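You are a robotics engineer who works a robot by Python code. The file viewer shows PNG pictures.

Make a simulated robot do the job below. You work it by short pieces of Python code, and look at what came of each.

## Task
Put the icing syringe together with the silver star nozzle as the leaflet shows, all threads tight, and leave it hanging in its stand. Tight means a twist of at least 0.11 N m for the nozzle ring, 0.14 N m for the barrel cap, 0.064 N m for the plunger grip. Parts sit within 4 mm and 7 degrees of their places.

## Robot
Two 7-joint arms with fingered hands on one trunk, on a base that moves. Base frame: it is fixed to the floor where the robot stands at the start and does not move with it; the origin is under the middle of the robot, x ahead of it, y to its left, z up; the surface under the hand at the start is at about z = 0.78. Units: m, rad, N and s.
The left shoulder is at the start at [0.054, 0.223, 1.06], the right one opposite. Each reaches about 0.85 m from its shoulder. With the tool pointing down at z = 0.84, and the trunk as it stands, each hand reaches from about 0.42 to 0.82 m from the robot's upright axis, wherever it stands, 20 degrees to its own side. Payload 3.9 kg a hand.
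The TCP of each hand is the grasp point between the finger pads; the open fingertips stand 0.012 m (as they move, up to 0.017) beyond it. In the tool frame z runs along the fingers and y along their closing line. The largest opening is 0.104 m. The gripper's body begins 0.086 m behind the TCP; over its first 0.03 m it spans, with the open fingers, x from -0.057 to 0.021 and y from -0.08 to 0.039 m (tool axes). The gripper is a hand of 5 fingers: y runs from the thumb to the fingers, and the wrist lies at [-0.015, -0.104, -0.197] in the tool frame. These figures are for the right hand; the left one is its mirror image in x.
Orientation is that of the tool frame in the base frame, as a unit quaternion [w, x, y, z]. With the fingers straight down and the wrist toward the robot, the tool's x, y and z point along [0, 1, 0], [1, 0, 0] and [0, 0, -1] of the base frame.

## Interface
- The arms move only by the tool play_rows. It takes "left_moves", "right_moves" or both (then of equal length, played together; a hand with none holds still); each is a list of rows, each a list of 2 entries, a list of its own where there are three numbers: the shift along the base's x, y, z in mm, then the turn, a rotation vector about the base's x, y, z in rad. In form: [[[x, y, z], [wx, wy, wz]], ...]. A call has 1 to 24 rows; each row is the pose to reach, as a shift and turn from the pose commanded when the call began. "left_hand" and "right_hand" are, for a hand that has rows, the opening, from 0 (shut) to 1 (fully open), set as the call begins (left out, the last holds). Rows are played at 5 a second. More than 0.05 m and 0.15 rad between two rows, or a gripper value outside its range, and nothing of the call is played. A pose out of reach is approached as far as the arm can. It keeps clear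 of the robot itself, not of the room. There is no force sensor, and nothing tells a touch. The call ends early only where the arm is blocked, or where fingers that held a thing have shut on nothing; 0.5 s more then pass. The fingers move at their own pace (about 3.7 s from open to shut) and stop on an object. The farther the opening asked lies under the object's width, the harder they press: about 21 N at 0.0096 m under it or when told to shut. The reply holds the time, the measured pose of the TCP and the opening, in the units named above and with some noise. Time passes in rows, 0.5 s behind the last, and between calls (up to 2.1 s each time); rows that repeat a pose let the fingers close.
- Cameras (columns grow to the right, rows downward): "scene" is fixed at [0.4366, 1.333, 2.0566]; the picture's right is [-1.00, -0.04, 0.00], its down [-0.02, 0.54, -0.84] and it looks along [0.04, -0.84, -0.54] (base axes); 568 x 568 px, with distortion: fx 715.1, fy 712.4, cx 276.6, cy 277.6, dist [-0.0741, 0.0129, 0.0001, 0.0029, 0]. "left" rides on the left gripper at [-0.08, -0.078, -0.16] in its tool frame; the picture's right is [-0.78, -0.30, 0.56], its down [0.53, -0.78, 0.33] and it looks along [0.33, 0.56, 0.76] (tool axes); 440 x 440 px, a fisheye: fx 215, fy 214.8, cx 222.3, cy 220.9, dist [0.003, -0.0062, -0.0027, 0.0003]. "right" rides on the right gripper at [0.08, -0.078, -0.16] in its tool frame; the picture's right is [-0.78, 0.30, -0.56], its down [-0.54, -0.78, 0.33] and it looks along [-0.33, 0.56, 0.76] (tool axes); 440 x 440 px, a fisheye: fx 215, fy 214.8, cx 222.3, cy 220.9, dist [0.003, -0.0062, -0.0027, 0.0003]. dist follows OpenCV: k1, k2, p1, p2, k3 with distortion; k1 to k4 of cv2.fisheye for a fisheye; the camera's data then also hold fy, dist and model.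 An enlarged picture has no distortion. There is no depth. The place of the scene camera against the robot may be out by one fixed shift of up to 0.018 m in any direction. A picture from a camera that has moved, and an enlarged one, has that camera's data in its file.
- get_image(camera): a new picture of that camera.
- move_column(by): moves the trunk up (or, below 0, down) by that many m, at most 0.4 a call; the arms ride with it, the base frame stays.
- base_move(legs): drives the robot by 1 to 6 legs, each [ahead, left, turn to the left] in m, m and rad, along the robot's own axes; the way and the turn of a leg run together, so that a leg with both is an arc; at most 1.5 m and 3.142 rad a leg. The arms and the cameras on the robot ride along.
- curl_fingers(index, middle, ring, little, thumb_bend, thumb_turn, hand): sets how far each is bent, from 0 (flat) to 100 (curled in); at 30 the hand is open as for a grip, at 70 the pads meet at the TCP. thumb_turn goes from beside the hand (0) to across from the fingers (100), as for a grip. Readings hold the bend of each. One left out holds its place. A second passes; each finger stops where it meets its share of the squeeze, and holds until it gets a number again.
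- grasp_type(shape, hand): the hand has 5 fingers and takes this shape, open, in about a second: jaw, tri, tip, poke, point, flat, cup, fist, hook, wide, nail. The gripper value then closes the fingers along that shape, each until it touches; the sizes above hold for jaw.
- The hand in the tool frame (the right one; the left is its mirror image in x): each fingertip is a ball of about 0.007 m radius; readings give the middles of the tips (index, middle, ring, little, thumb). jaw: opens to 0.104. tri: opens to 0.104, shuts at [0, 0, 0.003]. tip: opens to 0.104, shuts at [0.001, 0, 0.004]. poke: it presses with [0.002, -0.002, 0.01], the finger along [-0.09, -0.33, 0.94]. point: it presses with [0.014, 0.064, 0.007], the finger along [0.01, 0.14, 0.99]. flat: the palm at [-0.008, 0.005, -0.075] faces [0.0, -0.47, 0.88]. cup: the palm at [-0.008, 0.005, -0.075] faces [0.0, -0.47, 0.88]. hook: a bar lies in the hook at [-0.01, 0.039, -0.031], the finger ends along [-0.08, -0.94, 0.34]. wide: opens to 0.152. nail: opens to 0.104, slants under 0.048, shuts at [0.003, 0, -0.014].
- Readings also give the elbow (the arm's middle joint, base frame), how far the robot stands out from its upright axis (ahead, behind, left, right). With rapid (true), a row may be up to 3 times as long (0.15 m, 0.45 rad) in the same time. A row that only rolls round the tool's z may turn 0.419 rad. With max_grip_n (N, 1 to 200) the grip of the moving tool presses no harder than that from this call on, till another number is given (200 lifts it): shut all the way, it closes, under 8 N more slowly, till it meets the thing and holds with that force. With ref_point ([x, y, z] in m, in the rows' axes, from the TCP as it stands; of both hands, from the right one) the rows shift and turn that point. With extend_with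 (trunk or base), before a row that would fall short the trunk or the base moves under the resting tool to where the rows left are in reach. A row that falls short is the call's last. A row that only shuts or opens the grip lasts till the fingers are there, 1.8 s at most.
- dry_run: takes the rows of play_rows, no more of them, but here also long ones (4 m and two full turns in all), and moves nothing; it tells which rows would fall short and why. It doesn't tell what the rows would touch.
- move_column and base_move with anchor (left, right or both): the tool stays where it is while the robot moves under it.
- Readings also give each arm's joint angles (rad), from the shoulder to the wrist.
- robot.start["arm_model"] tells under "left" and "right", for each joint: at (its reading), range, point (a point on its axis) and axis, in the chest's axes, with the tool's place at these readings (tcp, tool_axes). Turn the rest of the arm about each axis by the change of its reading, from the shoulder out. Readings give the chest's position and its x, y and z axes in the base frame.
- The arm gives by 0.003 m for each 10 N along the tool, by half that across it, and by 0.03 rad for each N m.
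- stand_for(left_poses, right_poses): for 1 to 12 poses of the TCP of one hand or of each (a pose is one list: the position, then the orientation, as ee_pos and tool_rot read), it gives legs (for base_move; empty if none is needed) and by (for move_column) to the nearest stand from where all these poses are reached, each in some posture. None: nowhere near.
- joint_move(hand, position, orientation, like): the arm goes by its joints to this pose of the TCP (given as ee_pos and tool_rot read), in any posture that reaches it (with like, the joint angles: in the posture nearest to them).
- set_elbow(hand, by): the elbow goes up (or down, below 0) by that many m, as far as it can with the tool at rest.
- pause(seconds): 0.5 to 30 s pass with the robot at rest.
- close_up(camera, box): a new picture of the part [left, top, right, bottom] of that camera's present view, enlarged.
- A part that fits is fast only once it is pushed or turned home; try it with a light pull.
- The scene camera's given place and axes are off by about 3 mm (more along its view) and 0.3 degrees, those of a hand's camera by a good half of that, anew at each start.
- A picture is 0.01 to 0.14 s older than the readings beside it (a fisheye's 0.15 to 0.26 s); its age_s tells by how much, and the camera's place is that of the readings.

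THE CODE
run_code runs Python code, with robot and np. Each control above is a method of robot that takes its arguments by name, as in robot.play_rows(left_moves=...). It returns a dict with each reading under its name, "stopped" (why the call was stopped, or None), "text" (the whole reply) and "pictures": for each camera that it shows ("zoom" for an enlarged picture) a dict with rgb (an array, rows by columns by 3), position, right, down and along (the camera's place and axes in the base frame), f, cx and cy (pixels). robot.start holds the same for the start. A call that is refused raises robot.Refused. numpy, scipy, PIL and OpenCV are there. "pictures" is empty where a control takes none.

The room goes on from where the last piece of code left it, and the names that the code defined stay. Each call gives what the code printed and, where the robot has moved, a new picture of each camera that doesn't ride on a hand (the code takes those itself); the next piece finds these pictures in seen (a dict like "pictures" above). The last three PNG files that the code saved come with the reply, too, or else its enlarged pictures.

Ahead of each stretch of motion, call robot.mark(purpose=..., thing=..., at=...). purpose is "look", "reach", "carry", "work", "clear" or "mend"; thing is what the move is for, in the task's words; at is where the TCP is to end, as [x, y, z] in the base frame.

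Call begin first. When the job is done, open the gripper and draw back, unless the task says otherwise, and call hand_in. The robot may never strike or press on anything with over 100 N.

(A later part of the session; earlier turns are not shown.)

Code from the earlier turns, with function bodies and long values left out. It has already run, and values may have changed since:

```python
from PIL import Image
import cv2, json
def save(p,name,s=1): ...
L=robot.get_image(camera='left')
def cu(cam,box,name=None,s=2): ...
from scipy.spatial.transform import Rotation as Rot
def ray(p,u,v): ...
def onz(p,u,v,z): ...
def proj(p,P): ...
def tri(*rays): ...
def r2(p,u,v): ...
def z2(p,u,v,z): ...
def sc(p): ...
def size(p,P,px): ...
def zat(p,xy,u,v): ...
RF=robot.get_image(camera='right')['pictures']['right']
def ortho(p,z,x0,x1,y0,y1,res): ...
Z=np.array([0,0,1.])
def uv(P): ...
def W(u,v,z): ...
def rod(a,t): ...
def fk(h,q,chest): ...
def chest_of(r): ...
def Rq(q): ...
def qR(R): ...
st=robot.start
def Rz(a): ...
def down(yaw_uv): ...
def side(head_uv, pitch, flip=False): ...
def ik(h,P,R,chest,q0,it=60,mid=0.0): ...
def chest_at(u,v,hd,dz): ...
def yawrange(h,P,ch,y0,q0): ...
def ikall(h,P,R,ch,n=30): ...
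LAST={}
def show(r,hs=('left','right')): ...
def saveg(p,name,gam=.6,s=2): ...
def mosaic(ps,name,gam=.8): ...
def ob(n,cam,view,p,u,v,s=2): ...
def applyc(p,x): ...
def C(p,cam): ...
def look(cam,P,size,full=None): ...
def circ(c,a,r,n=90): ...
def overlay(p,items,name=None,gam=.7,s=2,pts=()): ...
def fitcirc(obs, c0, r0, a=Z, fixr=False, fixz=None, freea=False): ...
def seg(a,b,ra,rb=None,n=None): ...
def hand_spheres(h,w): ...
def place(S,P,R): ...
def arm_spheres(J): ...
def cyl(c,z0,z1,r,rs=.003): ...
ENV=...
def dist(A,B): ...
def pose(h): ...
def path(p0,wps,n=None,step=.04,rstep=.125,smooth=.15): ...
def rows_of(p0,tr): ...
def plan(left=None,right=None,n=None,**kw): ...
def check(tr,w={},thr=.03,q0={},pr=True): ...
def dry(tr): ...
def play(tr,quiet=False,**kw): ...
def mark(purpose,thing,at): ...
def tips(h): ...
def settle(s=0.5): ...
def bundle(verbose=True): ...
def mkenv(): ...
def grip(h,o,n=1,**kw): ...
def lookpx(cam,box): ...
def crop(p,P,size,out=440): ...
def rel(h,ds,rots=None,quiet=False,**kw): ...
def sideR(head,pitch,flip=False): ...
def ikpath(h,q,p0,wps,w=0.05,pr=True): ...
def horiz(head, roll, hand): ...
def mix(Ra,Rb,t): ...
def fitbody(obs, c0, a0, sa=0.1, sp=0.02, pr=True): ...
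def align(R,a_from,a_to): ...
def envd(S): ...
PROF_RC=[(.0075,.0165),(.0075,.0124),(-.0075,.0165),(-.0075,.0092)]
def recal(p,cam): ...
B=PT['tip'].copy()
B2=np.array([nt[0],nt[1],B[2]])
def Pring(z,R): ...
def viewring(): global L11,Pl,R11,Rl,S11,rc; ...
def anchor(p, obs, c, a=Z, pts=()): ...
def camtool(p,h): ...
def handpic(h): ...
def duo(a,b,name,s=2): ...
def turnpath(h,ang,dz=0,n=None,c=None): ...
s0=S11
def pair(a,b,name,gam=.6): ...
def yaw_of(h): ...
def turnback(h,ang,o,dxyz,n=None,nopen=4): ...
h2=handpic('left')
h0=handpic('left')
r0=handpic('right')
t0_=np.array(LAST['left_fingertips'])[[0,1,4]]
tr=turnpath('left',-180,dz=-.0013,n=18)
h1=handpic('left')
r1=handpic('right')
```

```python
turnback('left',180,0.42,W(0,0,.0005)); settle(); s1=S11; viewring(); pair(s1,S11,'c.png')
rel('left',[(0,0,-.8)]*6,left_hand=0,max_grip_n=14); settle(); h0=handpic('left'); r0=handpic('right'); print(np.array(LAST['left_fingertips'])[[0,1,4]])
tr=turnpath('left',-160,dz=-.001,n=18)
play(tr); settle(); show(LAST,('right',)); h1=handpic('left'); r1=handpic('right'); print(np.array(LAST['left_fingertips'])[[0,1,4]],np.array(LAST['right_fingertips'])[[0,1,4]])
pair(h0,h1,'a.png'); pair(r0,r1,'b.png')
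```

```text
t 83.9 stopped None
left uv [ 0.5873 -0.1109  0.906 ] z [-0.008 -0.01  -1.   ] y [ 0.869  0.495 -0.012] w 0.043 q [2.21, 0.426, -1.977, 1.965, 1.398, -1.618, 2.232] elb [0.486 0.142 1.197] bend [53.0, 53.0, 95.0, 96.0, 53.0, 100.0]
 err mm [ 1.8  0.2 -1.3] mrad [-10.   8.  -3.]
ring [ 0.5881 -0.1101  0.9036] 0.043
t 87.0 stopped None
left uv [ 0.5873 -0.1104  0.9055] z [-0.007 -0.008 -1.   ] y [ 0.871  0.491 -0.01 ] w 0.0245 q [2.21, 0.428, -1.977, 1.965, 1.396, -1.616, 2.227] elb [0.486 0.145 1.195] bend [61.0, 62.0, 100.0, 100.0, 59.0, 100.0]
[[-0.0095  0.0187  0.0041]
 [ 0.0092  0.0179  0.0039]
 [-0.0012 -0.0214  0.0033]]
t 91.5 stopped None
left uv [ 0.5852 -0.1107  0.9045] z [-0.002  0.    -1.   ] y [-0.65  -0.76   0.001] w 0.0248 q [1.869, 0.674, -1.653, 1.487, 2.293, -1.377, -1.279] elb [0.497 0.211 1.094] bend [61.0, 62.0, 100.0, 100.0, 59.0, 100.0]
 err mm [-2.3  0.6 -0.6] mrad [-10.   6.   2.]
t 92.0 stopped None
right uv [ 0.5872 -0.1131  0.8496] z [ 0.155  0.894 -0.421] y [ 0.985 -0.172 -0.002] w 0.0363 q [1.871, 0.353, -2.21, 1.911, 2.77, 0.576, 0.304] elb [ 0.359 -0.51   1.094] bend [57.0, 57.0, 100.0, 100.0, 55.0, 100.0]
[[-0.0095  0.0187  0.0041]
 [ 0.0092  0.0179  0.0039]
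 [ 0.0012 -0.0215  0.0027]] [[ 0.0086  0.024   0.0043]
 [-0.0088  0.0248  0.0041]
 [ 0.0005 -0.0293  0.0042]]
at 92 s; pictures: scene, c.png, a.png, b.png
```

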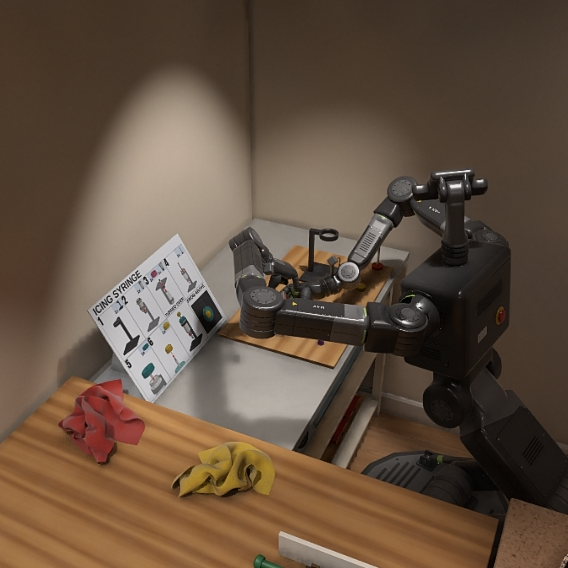

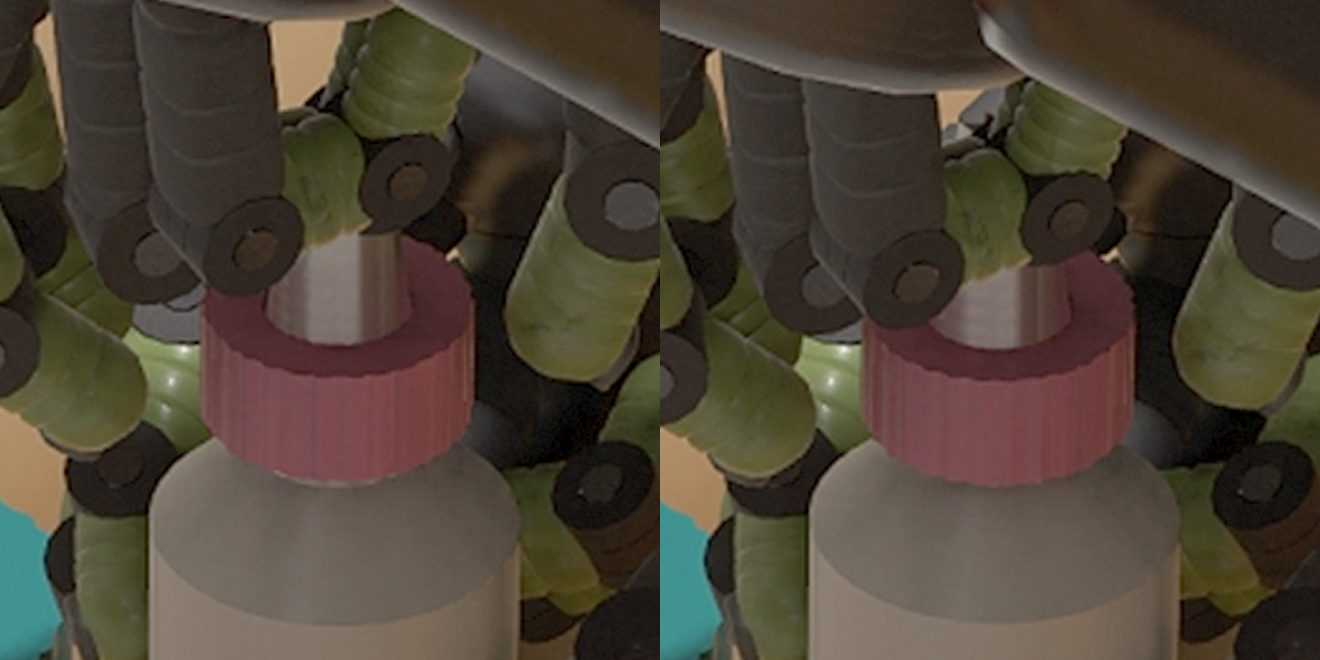

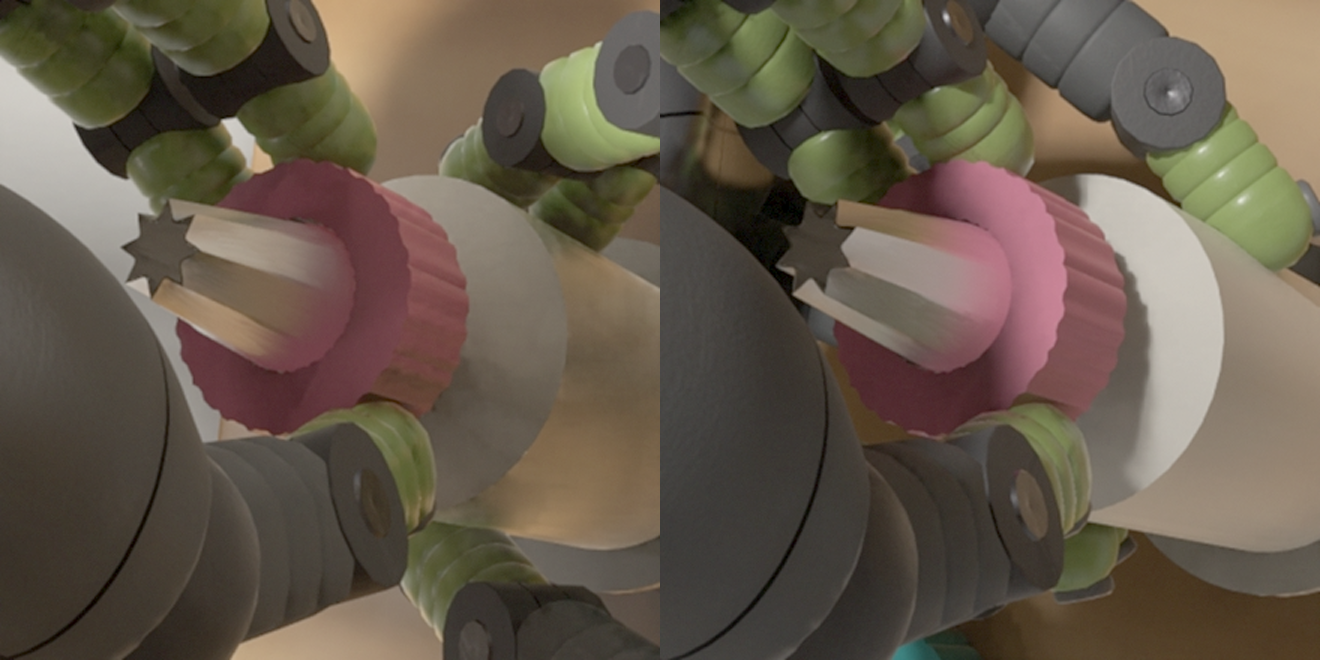

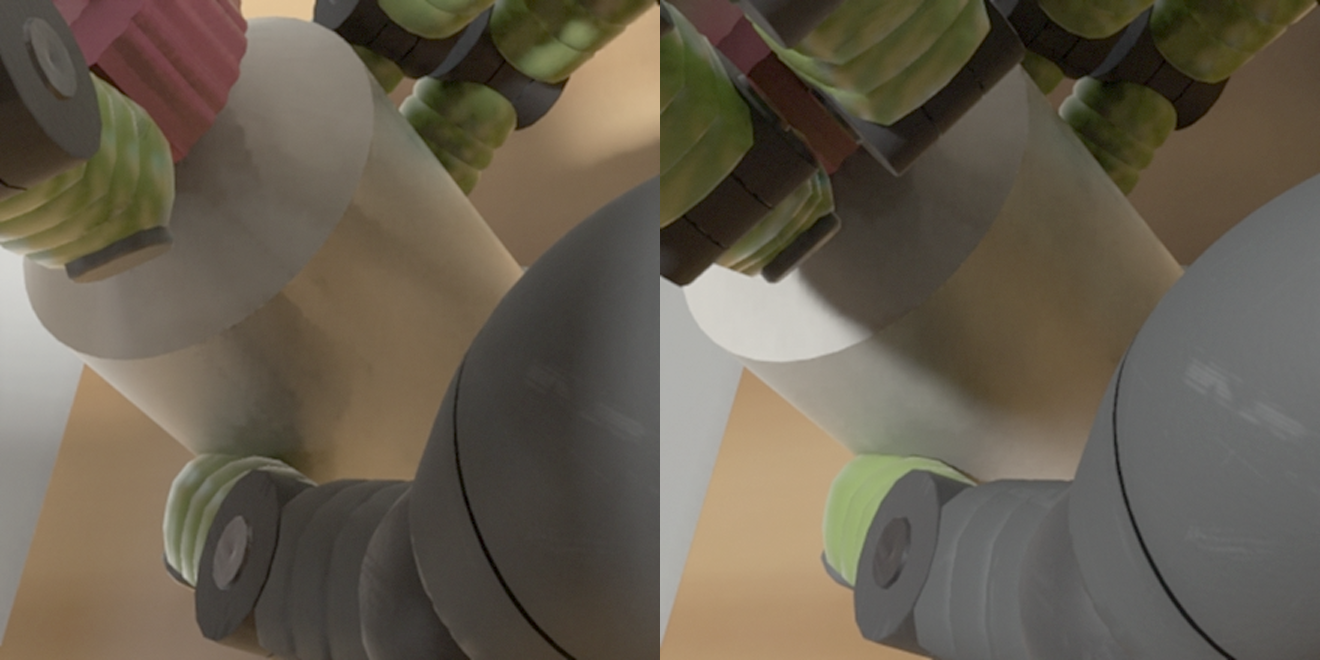

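```python
from scipy.ndimage import map_coordinates
MOUNT={}
for h,f in (('left',L['pictures']['left']),('right',RF)):
    R_=Rq(st[h+'_tool_rot']); MOUNT[h]=dict(position=np.array([-.08 if h=='left' else .08,-.078,-.1605]),right=f['right']@R_,down=f['down']@R_,along=f['along']@R_)
def intool(p,h):
    q=dict(p['raw']); q.update(MOUNT[h]); return C(q,h)
def feat(rgb,kind):
    x=np.asarray(rgb,float)+3; s=x.sum(2)
    return {'pink':(x[...,0]+x[...,2]-2*x[...,1])/s,'teal':(x[...,1]+x[...,2]-2*x[...,0])/s,'yellow':(x[...,0]+x[...,1]-2*x[...,2])/s}[kind]
def edgeprof(p,c,a,r,angs,kind,w=.004):
    F=cv2.GaussianBlur(feat(p['rgb'],kind),(0,0),1.0); e=np.cross([0,1,0],a); e/=np.linalg.norm(e); f=np.cross(a,e); rs=np.linspace(r-w,r+w,161); out=[]
    for t in np.radians(angs):
        Q=proj(p,c+np.outer(rs,np.cos(t)*e+np.sin(t)*f)); v=map_coordinates(F,[Q[:,1],Q[:,0]],order=1); g=-np.gradient(v); i=g.argmax(); sl=slice(max(0,i-8),i+9); ww=np.maximum(g[sl],0)**2; out.append((rs[sl]*ww).sum()/ww.sum())
    return np.array(out)
def plot(curves,name):
    im=np.full((400,1000,3),255,np.uint8); cols=[(255,0,0),(0,0,255),(0,160,0),(0,0,0)]
    for k,y in enumerate(curves):
        x=np.arange(len(y)); y=y-np.polyval(np.polyfit(x,y,3),x)
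        cv2.polylines(im,[np.c_[x/len(y)*1000,200-np.clip(y*1e3*300,-199,199)].astype(np.int32)],False,cols[k],2)
    Image.fromarray(im).save(name)
angs=np.arange(150,245,.5)
cv=[edgeprof(intool(p,'left'),np.array([0,0,.0095]),np.array([0,0,1.]),.0165,angs,'pink') for p in (h0,h1)]; plot(cv,'a.png'); print([c.mean() for c in cv])
overlay(intool(h1,'left'),[(np.array([0,0,.002]),Z,PROF_RC)],'b.png')
```

```text
[np.float64(0.017297936722296875), np.float64(0.017059496564145762)]
at 92 s; pictures: a.png, b.png
```

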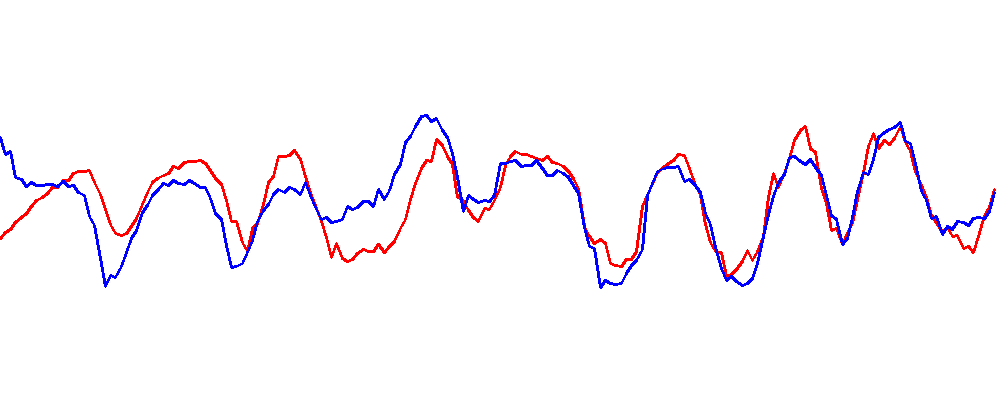

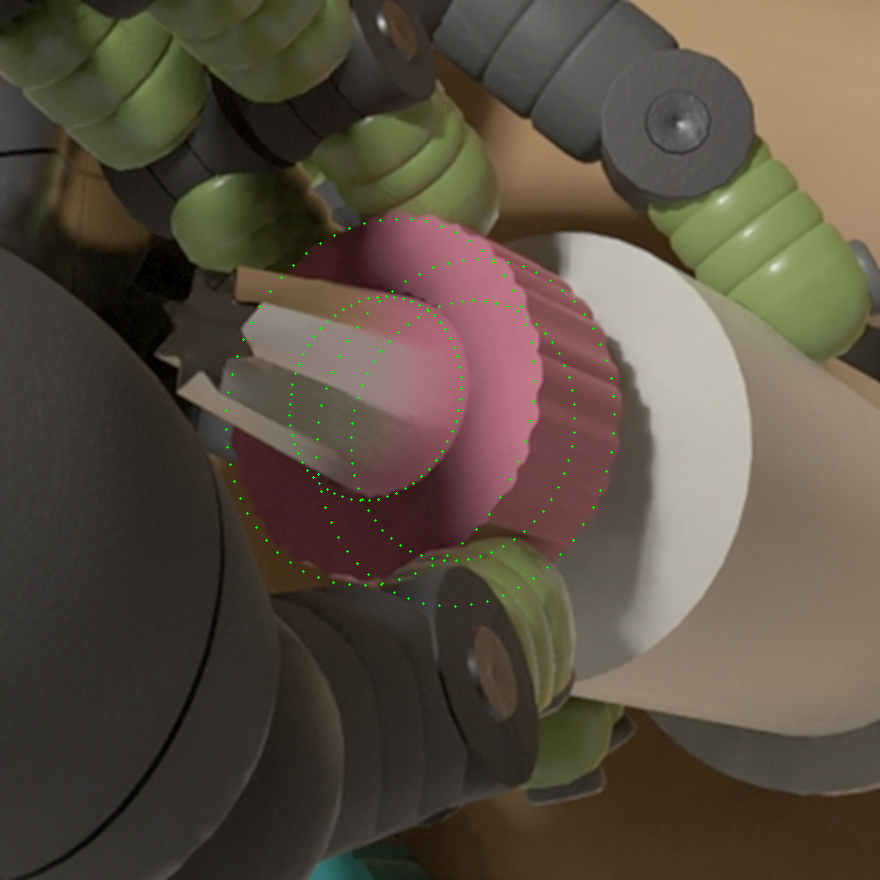

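```python
def stroke(back,ang,dz0=0,dz=-.0007,F=14):
    global h0,h1,r0,r1
    turnback('left',back,0.42,W(0,0,dz0))
    rel('left',[(0,0,0)]*5,left_hand=0,max_grip_n=F); settle(); h0=handpic('left'); r0=handpic('right'); print(np.array(LAST['left_fingertips'])[[0,1,4]].tolist())
    s1=S11; viewring(); pair(s1,S11,'c.png')
    play(turnpath('left',ang,dz=dz,n=int(abs(ang)/9.5))); settle(); show(LAST,('right',)); h1=handpic('left'); r1=handpic('right'); print(np.array(LAST['left_fingertips'])[[0,1,4]].tolist(),np.array(LAST['right_fingertips'])[[0,1,4]].tolist())
    pair(h0,h1,'a.png'); plot([edgeprof(intool(p,'left'),np.array([0,0,.0095]),Z,.0165,angs,'pink') for p in (h0,h1)],'b.png')
stroke(160,-160,dz0=.0005)
```

```text
t 96.5 stopped None
left uv [ 0.5855 -0.1117  0.9053] z [-0.002 -0.006 -1.   ] y [ 0.866  0.499 -0.005] w 0.0435 q [2.213, 0.422, -1.983, 1.965, 1.4, -1.616, 2.239] elb [0.488 0.141 1.196] bend [53.0, 53.0, 95.0, 96.0, 53.0, 100.0]
 err mm [ 0.4 -1.1  0.3] mrad [-6.  2.  6.]
t 98.8 stopped None
left uv [ 0.5857 -0.1111  0.9051] z [-0.001 -0.004 -1.   ] y [ 0.869  0.496 -0.003] w 0.024 q [2.213, 0.422, -1.983, 1.965, 1.398, -1.616, 2.234] elb [0.488 0.141 1.196] bend [61.0, 61.0, 100.0, 100.0, 59.0, 100.0]
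[[-0.0087, 0.0183, 0.004], [0.0097, 0.0185, 0.0043], [-0.0003, -0.0225, 0.0031]]
ring [ 0.5865 -0.1106  0.9029] 0.0239
t 103.1 stopped None
left uv [ 0.5854 -0.1104  0.9042] z [ 0.001 -0.004 -1.   ] y [-0.648 -0.761  0.002] w 0.0245 q [1.881, 0.677, -1.676, 1.489, 2.306, -1.363, -1.29] elb [0.494 0.211 1.098] bend [61.0, 62.0, 100.0, 100.0, 59.0, 100.0]
 err mm [-0.3  0.7 -0.2] mrad [-12.   3.  -2.]
t 103.6 stopped None
right uv [ 0.5874 -0.1114  0.8504] z [ 0.156  0.893 -0.422] y [ 0.985 -0.173 -0.   ] w 0.036 q [1.869, 0.353, -2.208, 1.909, 2.768, 0.576, 0.304] elb [ 0.361 -0.511  1.091] bend [56.0, 56.0, 100.0, 100.0, 55.0, 100.0]
[[-0.0093, 0.0187, 0.004], [0.0083, 0.0171, 0.0033], [-0.0003, -0.0225, 0.0031]] [[0.0091, 0.0253, 0.004], [-0.0088, 0.0248, 0.0041], [0.0001, -0.0292, 0.0028]]
at 104 s; pictures: scene, c.png, a.png, b.png
```

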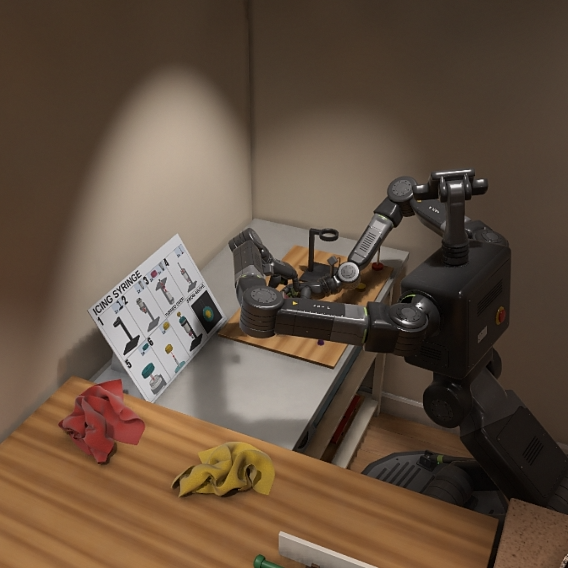

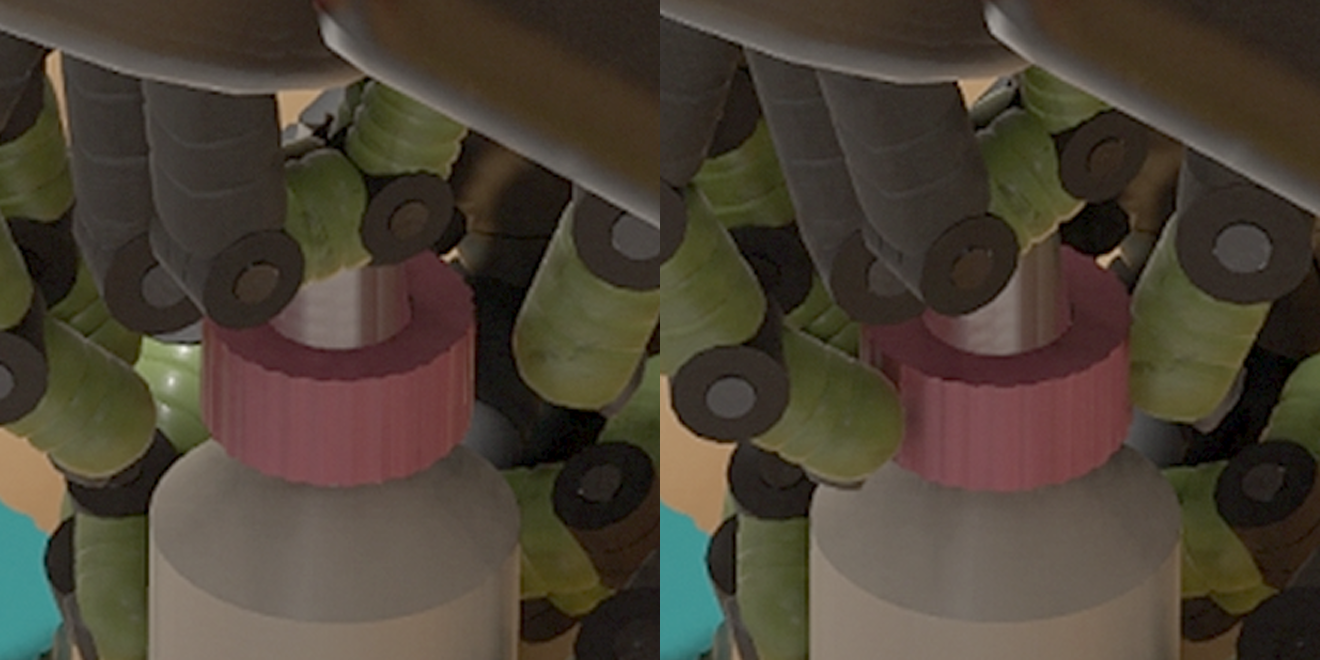

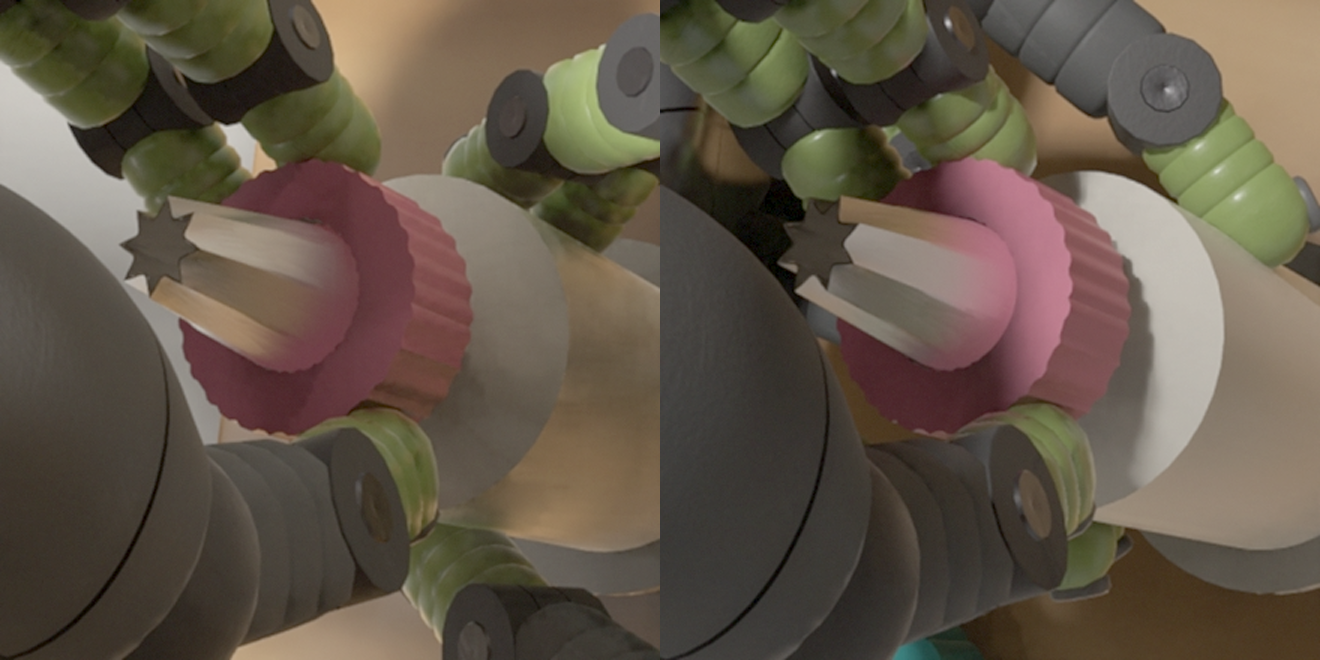

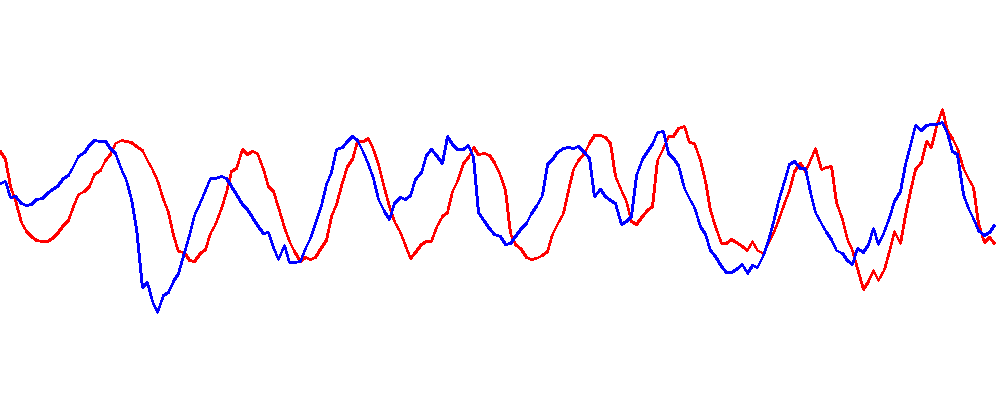

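```python
play(turnpath('left',-20,n=4)); settle(); show(LAST,('right',)); h2=handpic('left'); r2_=handpic('right'); print(np.array(LAST['left_fingertips'])[[0,1,4]].tolist(),np.array(LAST['right_fingertips'])[[0,1,4]].tolist())
pair(h1,h2,'a.png'); plot([edgeprof(intool(p,'left'),np.array([0,0,.0095]),Z,.0165,angs,'pink') for p in (h0,h1,h2)],'b.png'); duo(r1,r2_,'c.png')
```

```text
t 104.9 stopped None
left uv [ 0.5852 -0.1104  0.9042] z [ 0.002 -0.005 -1.   ] y [-0.867 -0.498  0.   ] w 0.0245 q [1.855, 0.562, -1.66, 1.34, 2.328, -1.59, -1.592] elb [0.509 0.176 1.096] bend [61.0, 62.0, 100.0, 100.0, 59.0, 100.0]
 err mm [ 0.1 -0.3  0.1] mrad [ 0. -1. -1.]
t 105.4 stopped None
right uv [ 0.5875 -0.112   0.85  ] z [ 0.155  0.894 -0.421] y [ 0.985 -0.172 -0.002] w 0.0367 q [1.862, 0.353, -2.208, 1.904, 2.765, 0.574, 0.305] elb [ 0.361 -0.511  1.091] bend [56.0, 56.0, 100.0, 100.0, 55.0, 100.0]
[[-0.0093, 0.0187, 0.004], [0.0083, 0.0171, 0.0033], [-0.0003, -0.0225, 0.0031]] [[0.0091, 0.0253, 0.004], [-0.0088, 0.0248, 0.0041], [0.0006, -0.0282, 0.0033]]
at 105 s; pictures: scene, a.png, b.png, c.png
```

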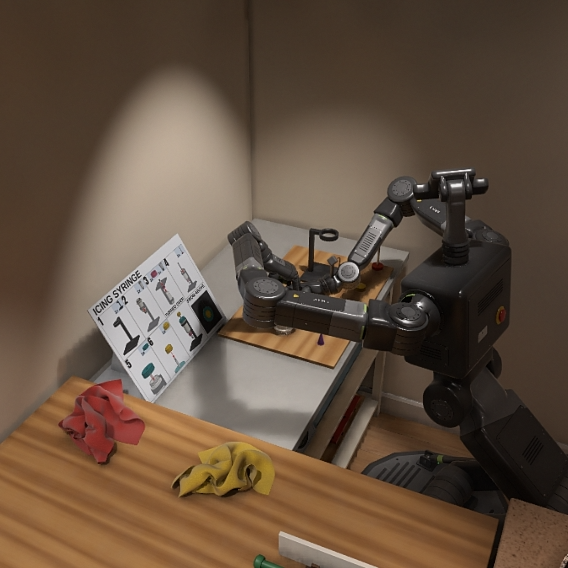

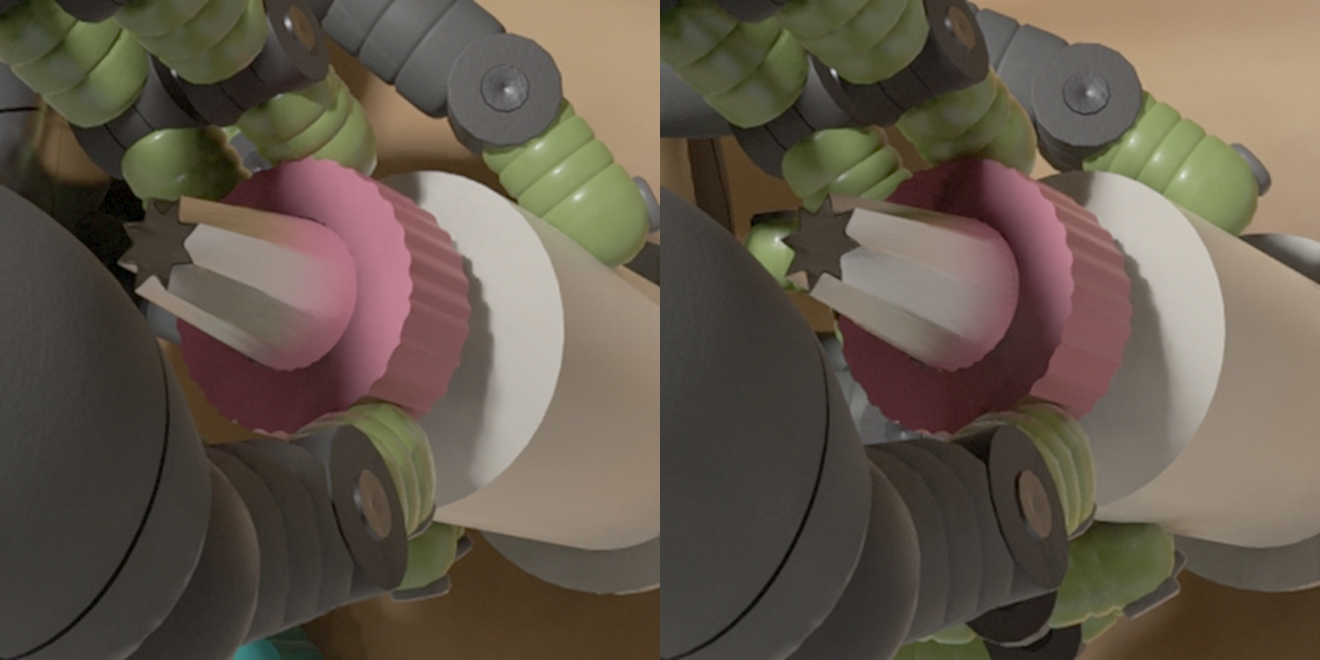

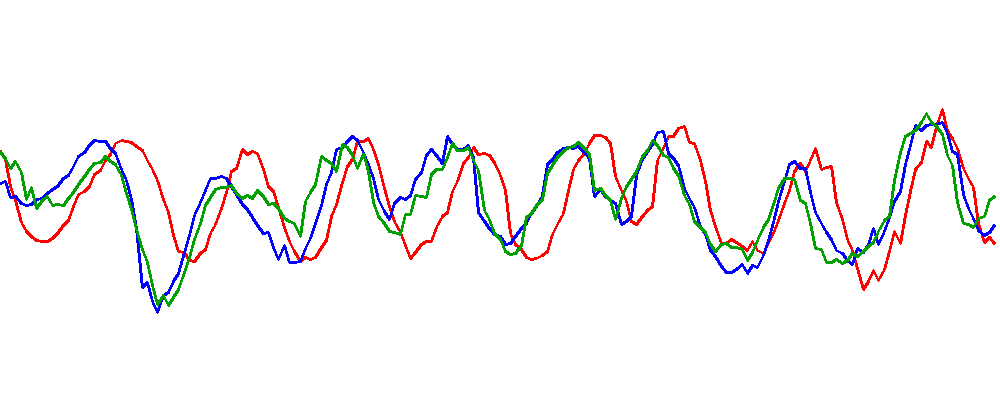

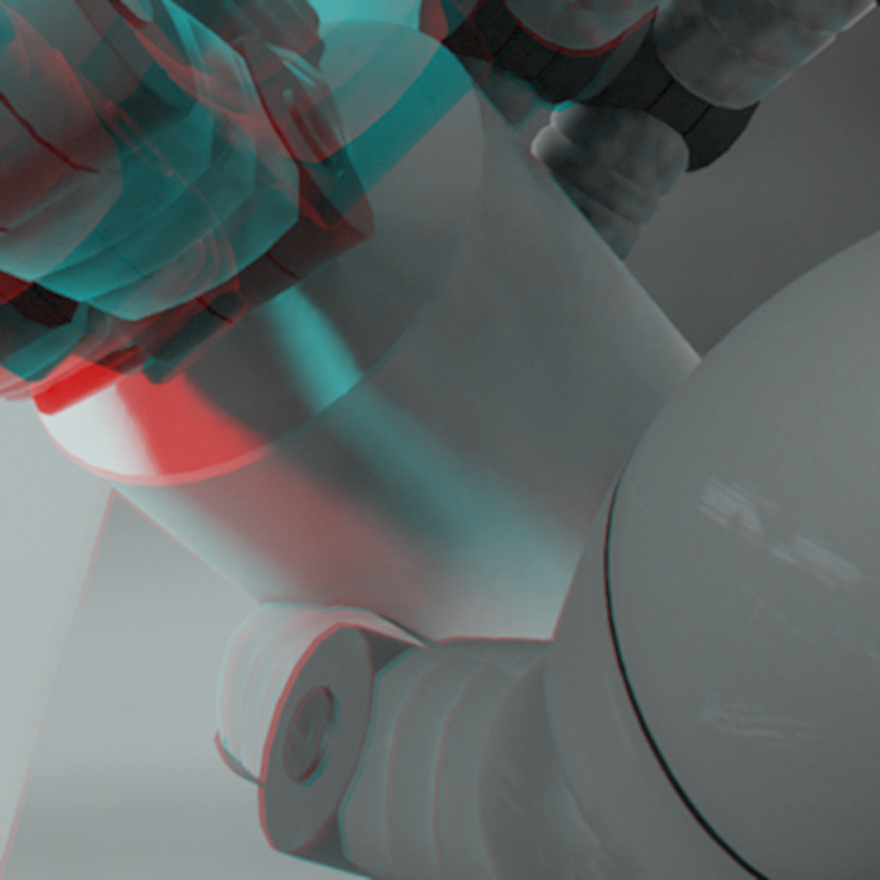

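```python
stroke(180,-80,dz0=.0007,dz=-.0003)
```

```text
t 110.4 stopped None
left uv [ 0.5879 -0.1092  0.9044] z [-0.004 -0.005 -1.   ] y [ 0.867  0.498 -0.006] w 0.0439 q [2.217, 0.421, -1.991, 1.963, 1.398, -1.609, 2.236] elb [0.486 0.142 1.198] bend [53.0, 54.0, 95.0, 96.0, 53.0, 100.0]
 err mm [ 1.   1.3 -0.2] mrad [-5.  4. -0.]
t 112.9 stopped None
left uv [ 0.5879 -0.1098  0.9043] z [-0.002 -0.006 -1.   ] y [ 0.869  0.496 -0.005] w 0.0249 q [2.217, 0.421, -1.991, 1.962, 1.398, -1.609, 2.234] elb [0.488 0.14  1.2  ] bend [62.0, 63.0, 100.0, 100.0, 58.0, 100.0]
[[-0.0087, 0.0177, 0.0041], [0.009, 0.0164, 0.0038], [0.0001, -0.0247, 0.0024]]
ring [ 0.5888 -0.1093  0.9021] 0.0249
t 115.5 stopped None
left uv [ 0.588  -0.1095  0.904 ] z [-0.003  0.001 -1.   ] y [ 0.644 -0.765 -0.002] w 0.0254 q [2.203, 0.84, -2.005, 2.059, 1.417, -0.826, 0.689] elb [0.45  0.269 1.161] bend [61.0, 64.0, 100.0, 100.0, 58.0, 99.0]
 err mm [0.1 0.3 0. ] mrad [-0. -3.  6.]
t 116.0 stopped None
right uv [ 0.5878 -0.1127  0.8496] z [ 0.165  0.89  -0.425] y [ 0.983 -0.182 -0.   ] w 0.0349 q [1.869, 0.351, -2.21, 1.913, 2.777, 0.588, 0.298] elb [ 0.363 -0.51   1.095] bend [57.0, 57.0, 100.0, 100.0, 55.0, 100.0]
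[[-0.0082, 0.0189, 0.0038], [0.009, 0.0164, 0.0038], [-0.0032, -0.0215, 0.003]] [[0.0093, 0.0239, 0.0035], [-0.01, 0.0248, 0.0041], [0.0009, -0.0287, 0.0037]]
at 116 s; pictures: scene, c.png, a.png, b.png
```

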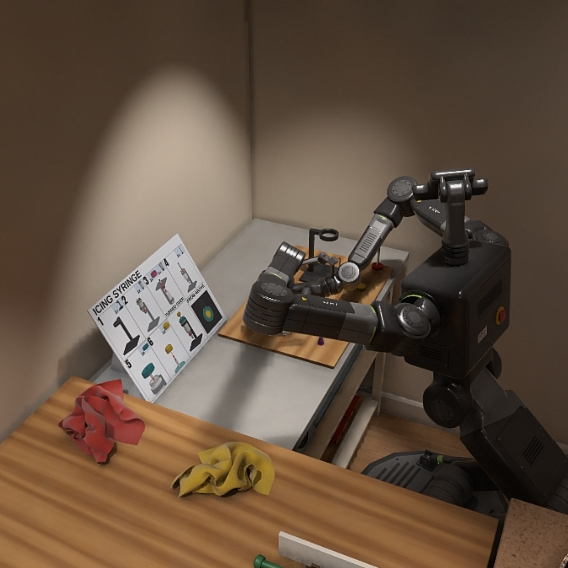

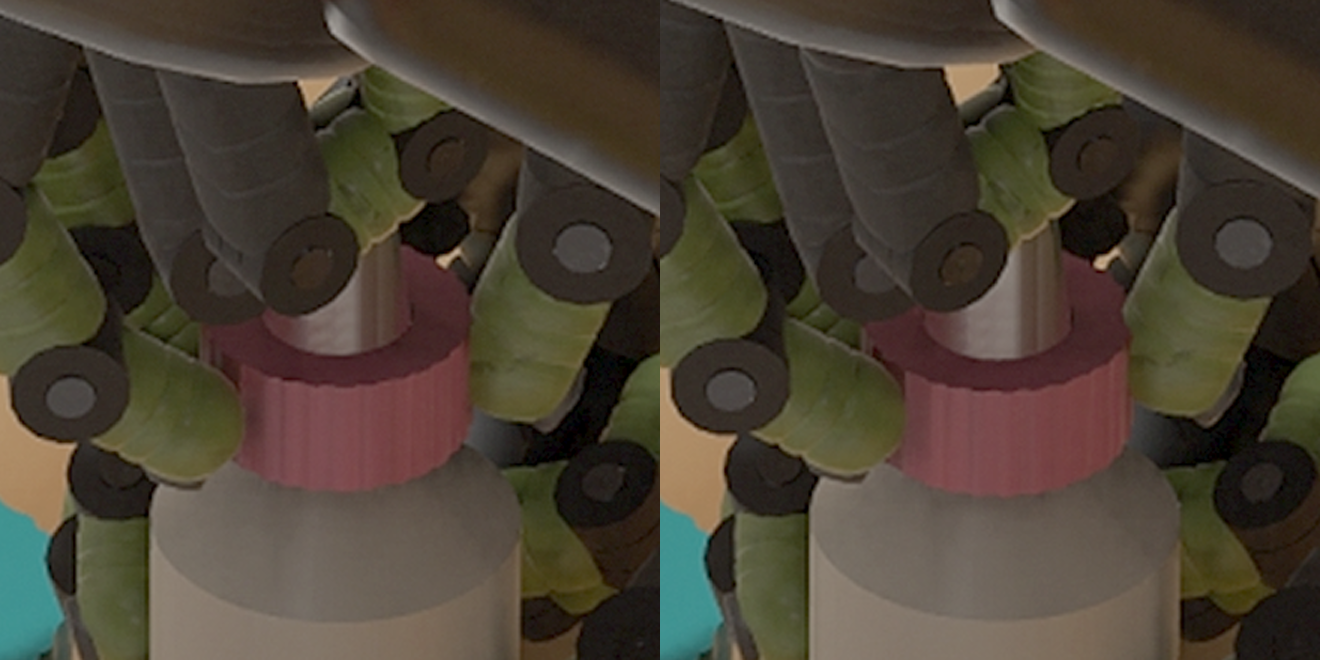

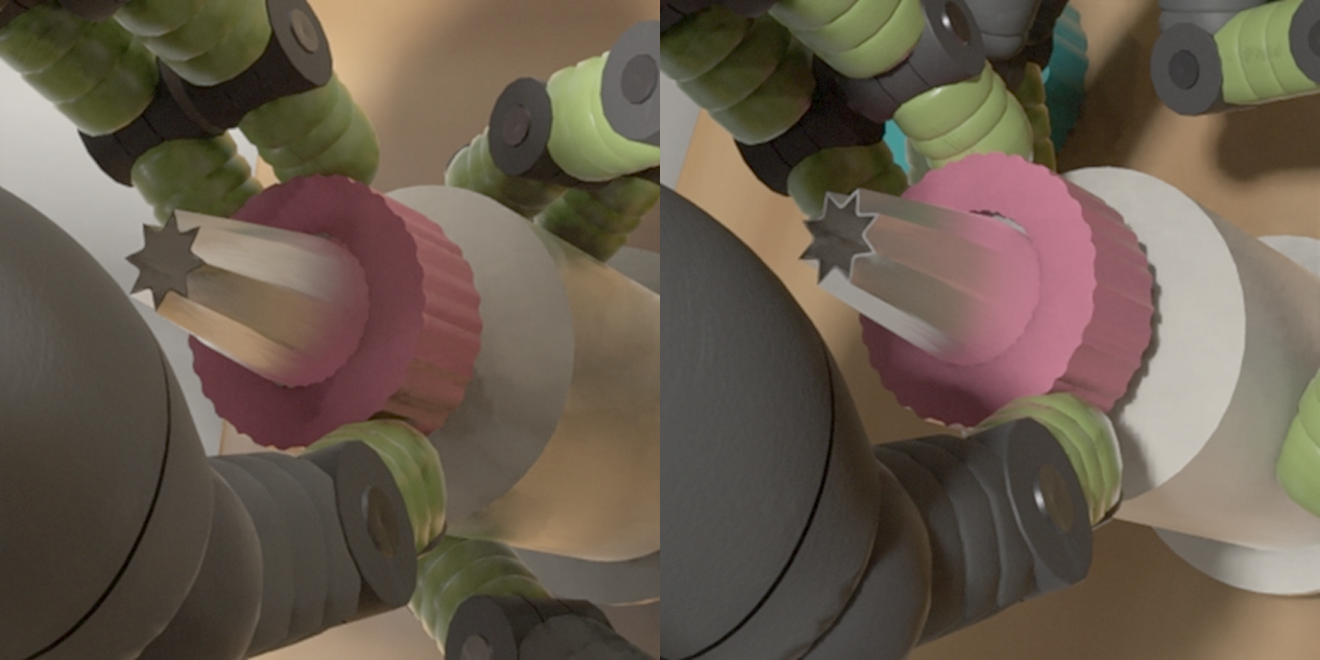

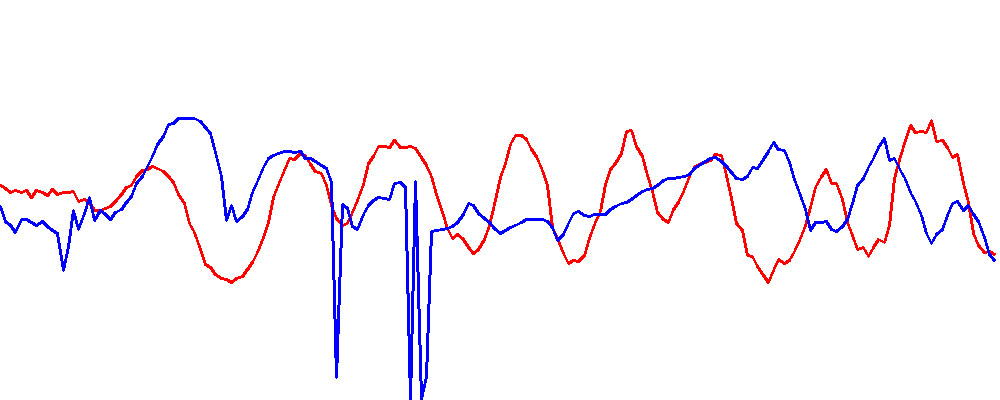

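```python
y0=(yaw_of('left'),yaw_of('right'))
mark('clear','nozzle ring',W(.58,-.05,1.15))
grip('left',0.66); settle(); print('spring back mrad',np.radians(np.array([yaw_of('left'),yaw_of('right')])-y0)*1e3)
s1=S11; viewring(); pair(s1,S11,'c.png')
for k in ('barrel','nozzle'): ENV.pop(k)
Pr,Rr_=pose('right'); Pl,Rl=pose('left')
bar_in_R=((np.array([B2[0],B2[1],B[2]])-Pr)@Rr_,Z@Rr_); print(bar_in_R)
def flipwps(head,Pf,sg=-1):
    Rf=sideR(head,25,True); rv=Rot.from_matrix(Rf@Rr_.T).as_rotvec(); ax=rv/np.linalg.norm(rv); an=np.linalg.norm(rv)
    if np.sign(ax@Rr_[:,2])!=sg: ax=-ax; an=2*np.pi-an
    P1=Pr+[0,0,.07]; P2=Pr+W(.01,-.05,.16)
    return [(Pr+[0,0,.02],Rr_,.015),(P1,Rr_)]+[(P2+(Pf-P2)*(t-.2)/.8,rod(ax,an*t)@Rr_) for t in (.2,.4,.6,.8,1)]
for head in (0,15,30):
    Pf=W(.60,-.22,1.04)
    tr=plan(right=flipwps(head,Pf)); print(head); ikpath('right',LAST['right_joint angles'],pose('right'),flipwps(head,Pf),.04); dry(tr)
for z in (1.12,):
    dry(plan(left=[(W(.58,-.11,1.15),down(-50)),(W(.6,-.22,1.10),down(-50)),(W(.576,-.43,z),down(-50)),(W(.576,-.43,.97),down(-50))]))
```

```text
t 117.7 stopped None
left uv [ 0.5864 -0.1098  0.9043] z [-0.002 -0.001 -1.   ] y [ 0.641 -0.768 -0.   ] w 0.0673 q [2.201, 0.843, -2.004, 2.063, 1.417, -0.824, 0.688] elb [0.451 0.267 1.16 ] bend [43.0, 44.0, 96.0, 97.0, 45.0, 99.0]
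[[-0.0083, 0.0416, 0.0037], [0.0091, 0.0404, 0.0031], [0.0005, -0.0419, 0.003]]
spring back mrad [-3.9492  8.564 ]
ring [ 0.5871 -0.1106  0.9022] 0.0673
(array([ 0.0536, -0.0006, -0.0217]), array([ 0.9053, -0.0053, -0.4248]))
0
right 32 err 0.082 [ 1.83  0.66 -2.01  2.13  2.1   0.88 -2.51] elb [ 0.3  -0.58  1.08] {}
right hand would fall short: row 9, 10, 11, 12, 13, 14, 15, 16, 17, 24 (row 9: joint 3, 5 at its end (1 is at the shoulder); short by 0.003 m and 0.192 rad; another posture of the arm reaches the last pose; with extend_with the robot looks for a place from which the rows are in reach)
right fingertips at the last pose, as now bent (base frame): [[0.49, -0.409, 1.032], [0.484, -0.405, 1.05], [0.408, -0.406, 1.035], [0.398, -0.404, 1.044], [0.466, -0.455, 1.041]]
15
right 32 err 0.012 [ 1.59  0.79 -1.7   2.    1.45  0.52 -1.91] elb [ 0.27 -0.61  1.03] {}
every row is in reach
right fingertips at the last pose, as now bent (base frame): [[0.485, -0.405, 1.032], [0.478, -0.403, 1.05], [0.404, -0.424, 1.035], [0.395, -0.424, 1.044], [0.473, -0.456, 1.041]]
30
right 32 err 0.000 [ 1.61  0.77 -1.7   1.8   0.78  0.67 -1.16] elb [ 0.27 -0.6   1.03] {'standring': 0.0}
every row is in reach
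right fingertips at the last pose, as now bent (base frame): [[0.478, -0.403, 1.032], [0.471, -0.403, 1.05], [0.406, -0.442, 1.035], [0.396, -0.445, 1.044], [0.481, -0.455, 1.041]]
every row is in reach
left fingertips at the last pose, as now bent (base frame): [[0.379, -0.658, 0.967], [0.395, -0.652, 0.968], [0.395, -0.6, 1.027], [0.406, -0.596, 1.033], [0.361, -0.575, 0.968]]
at 118 s; pictures: scene, a.png, b.png, c.png
```

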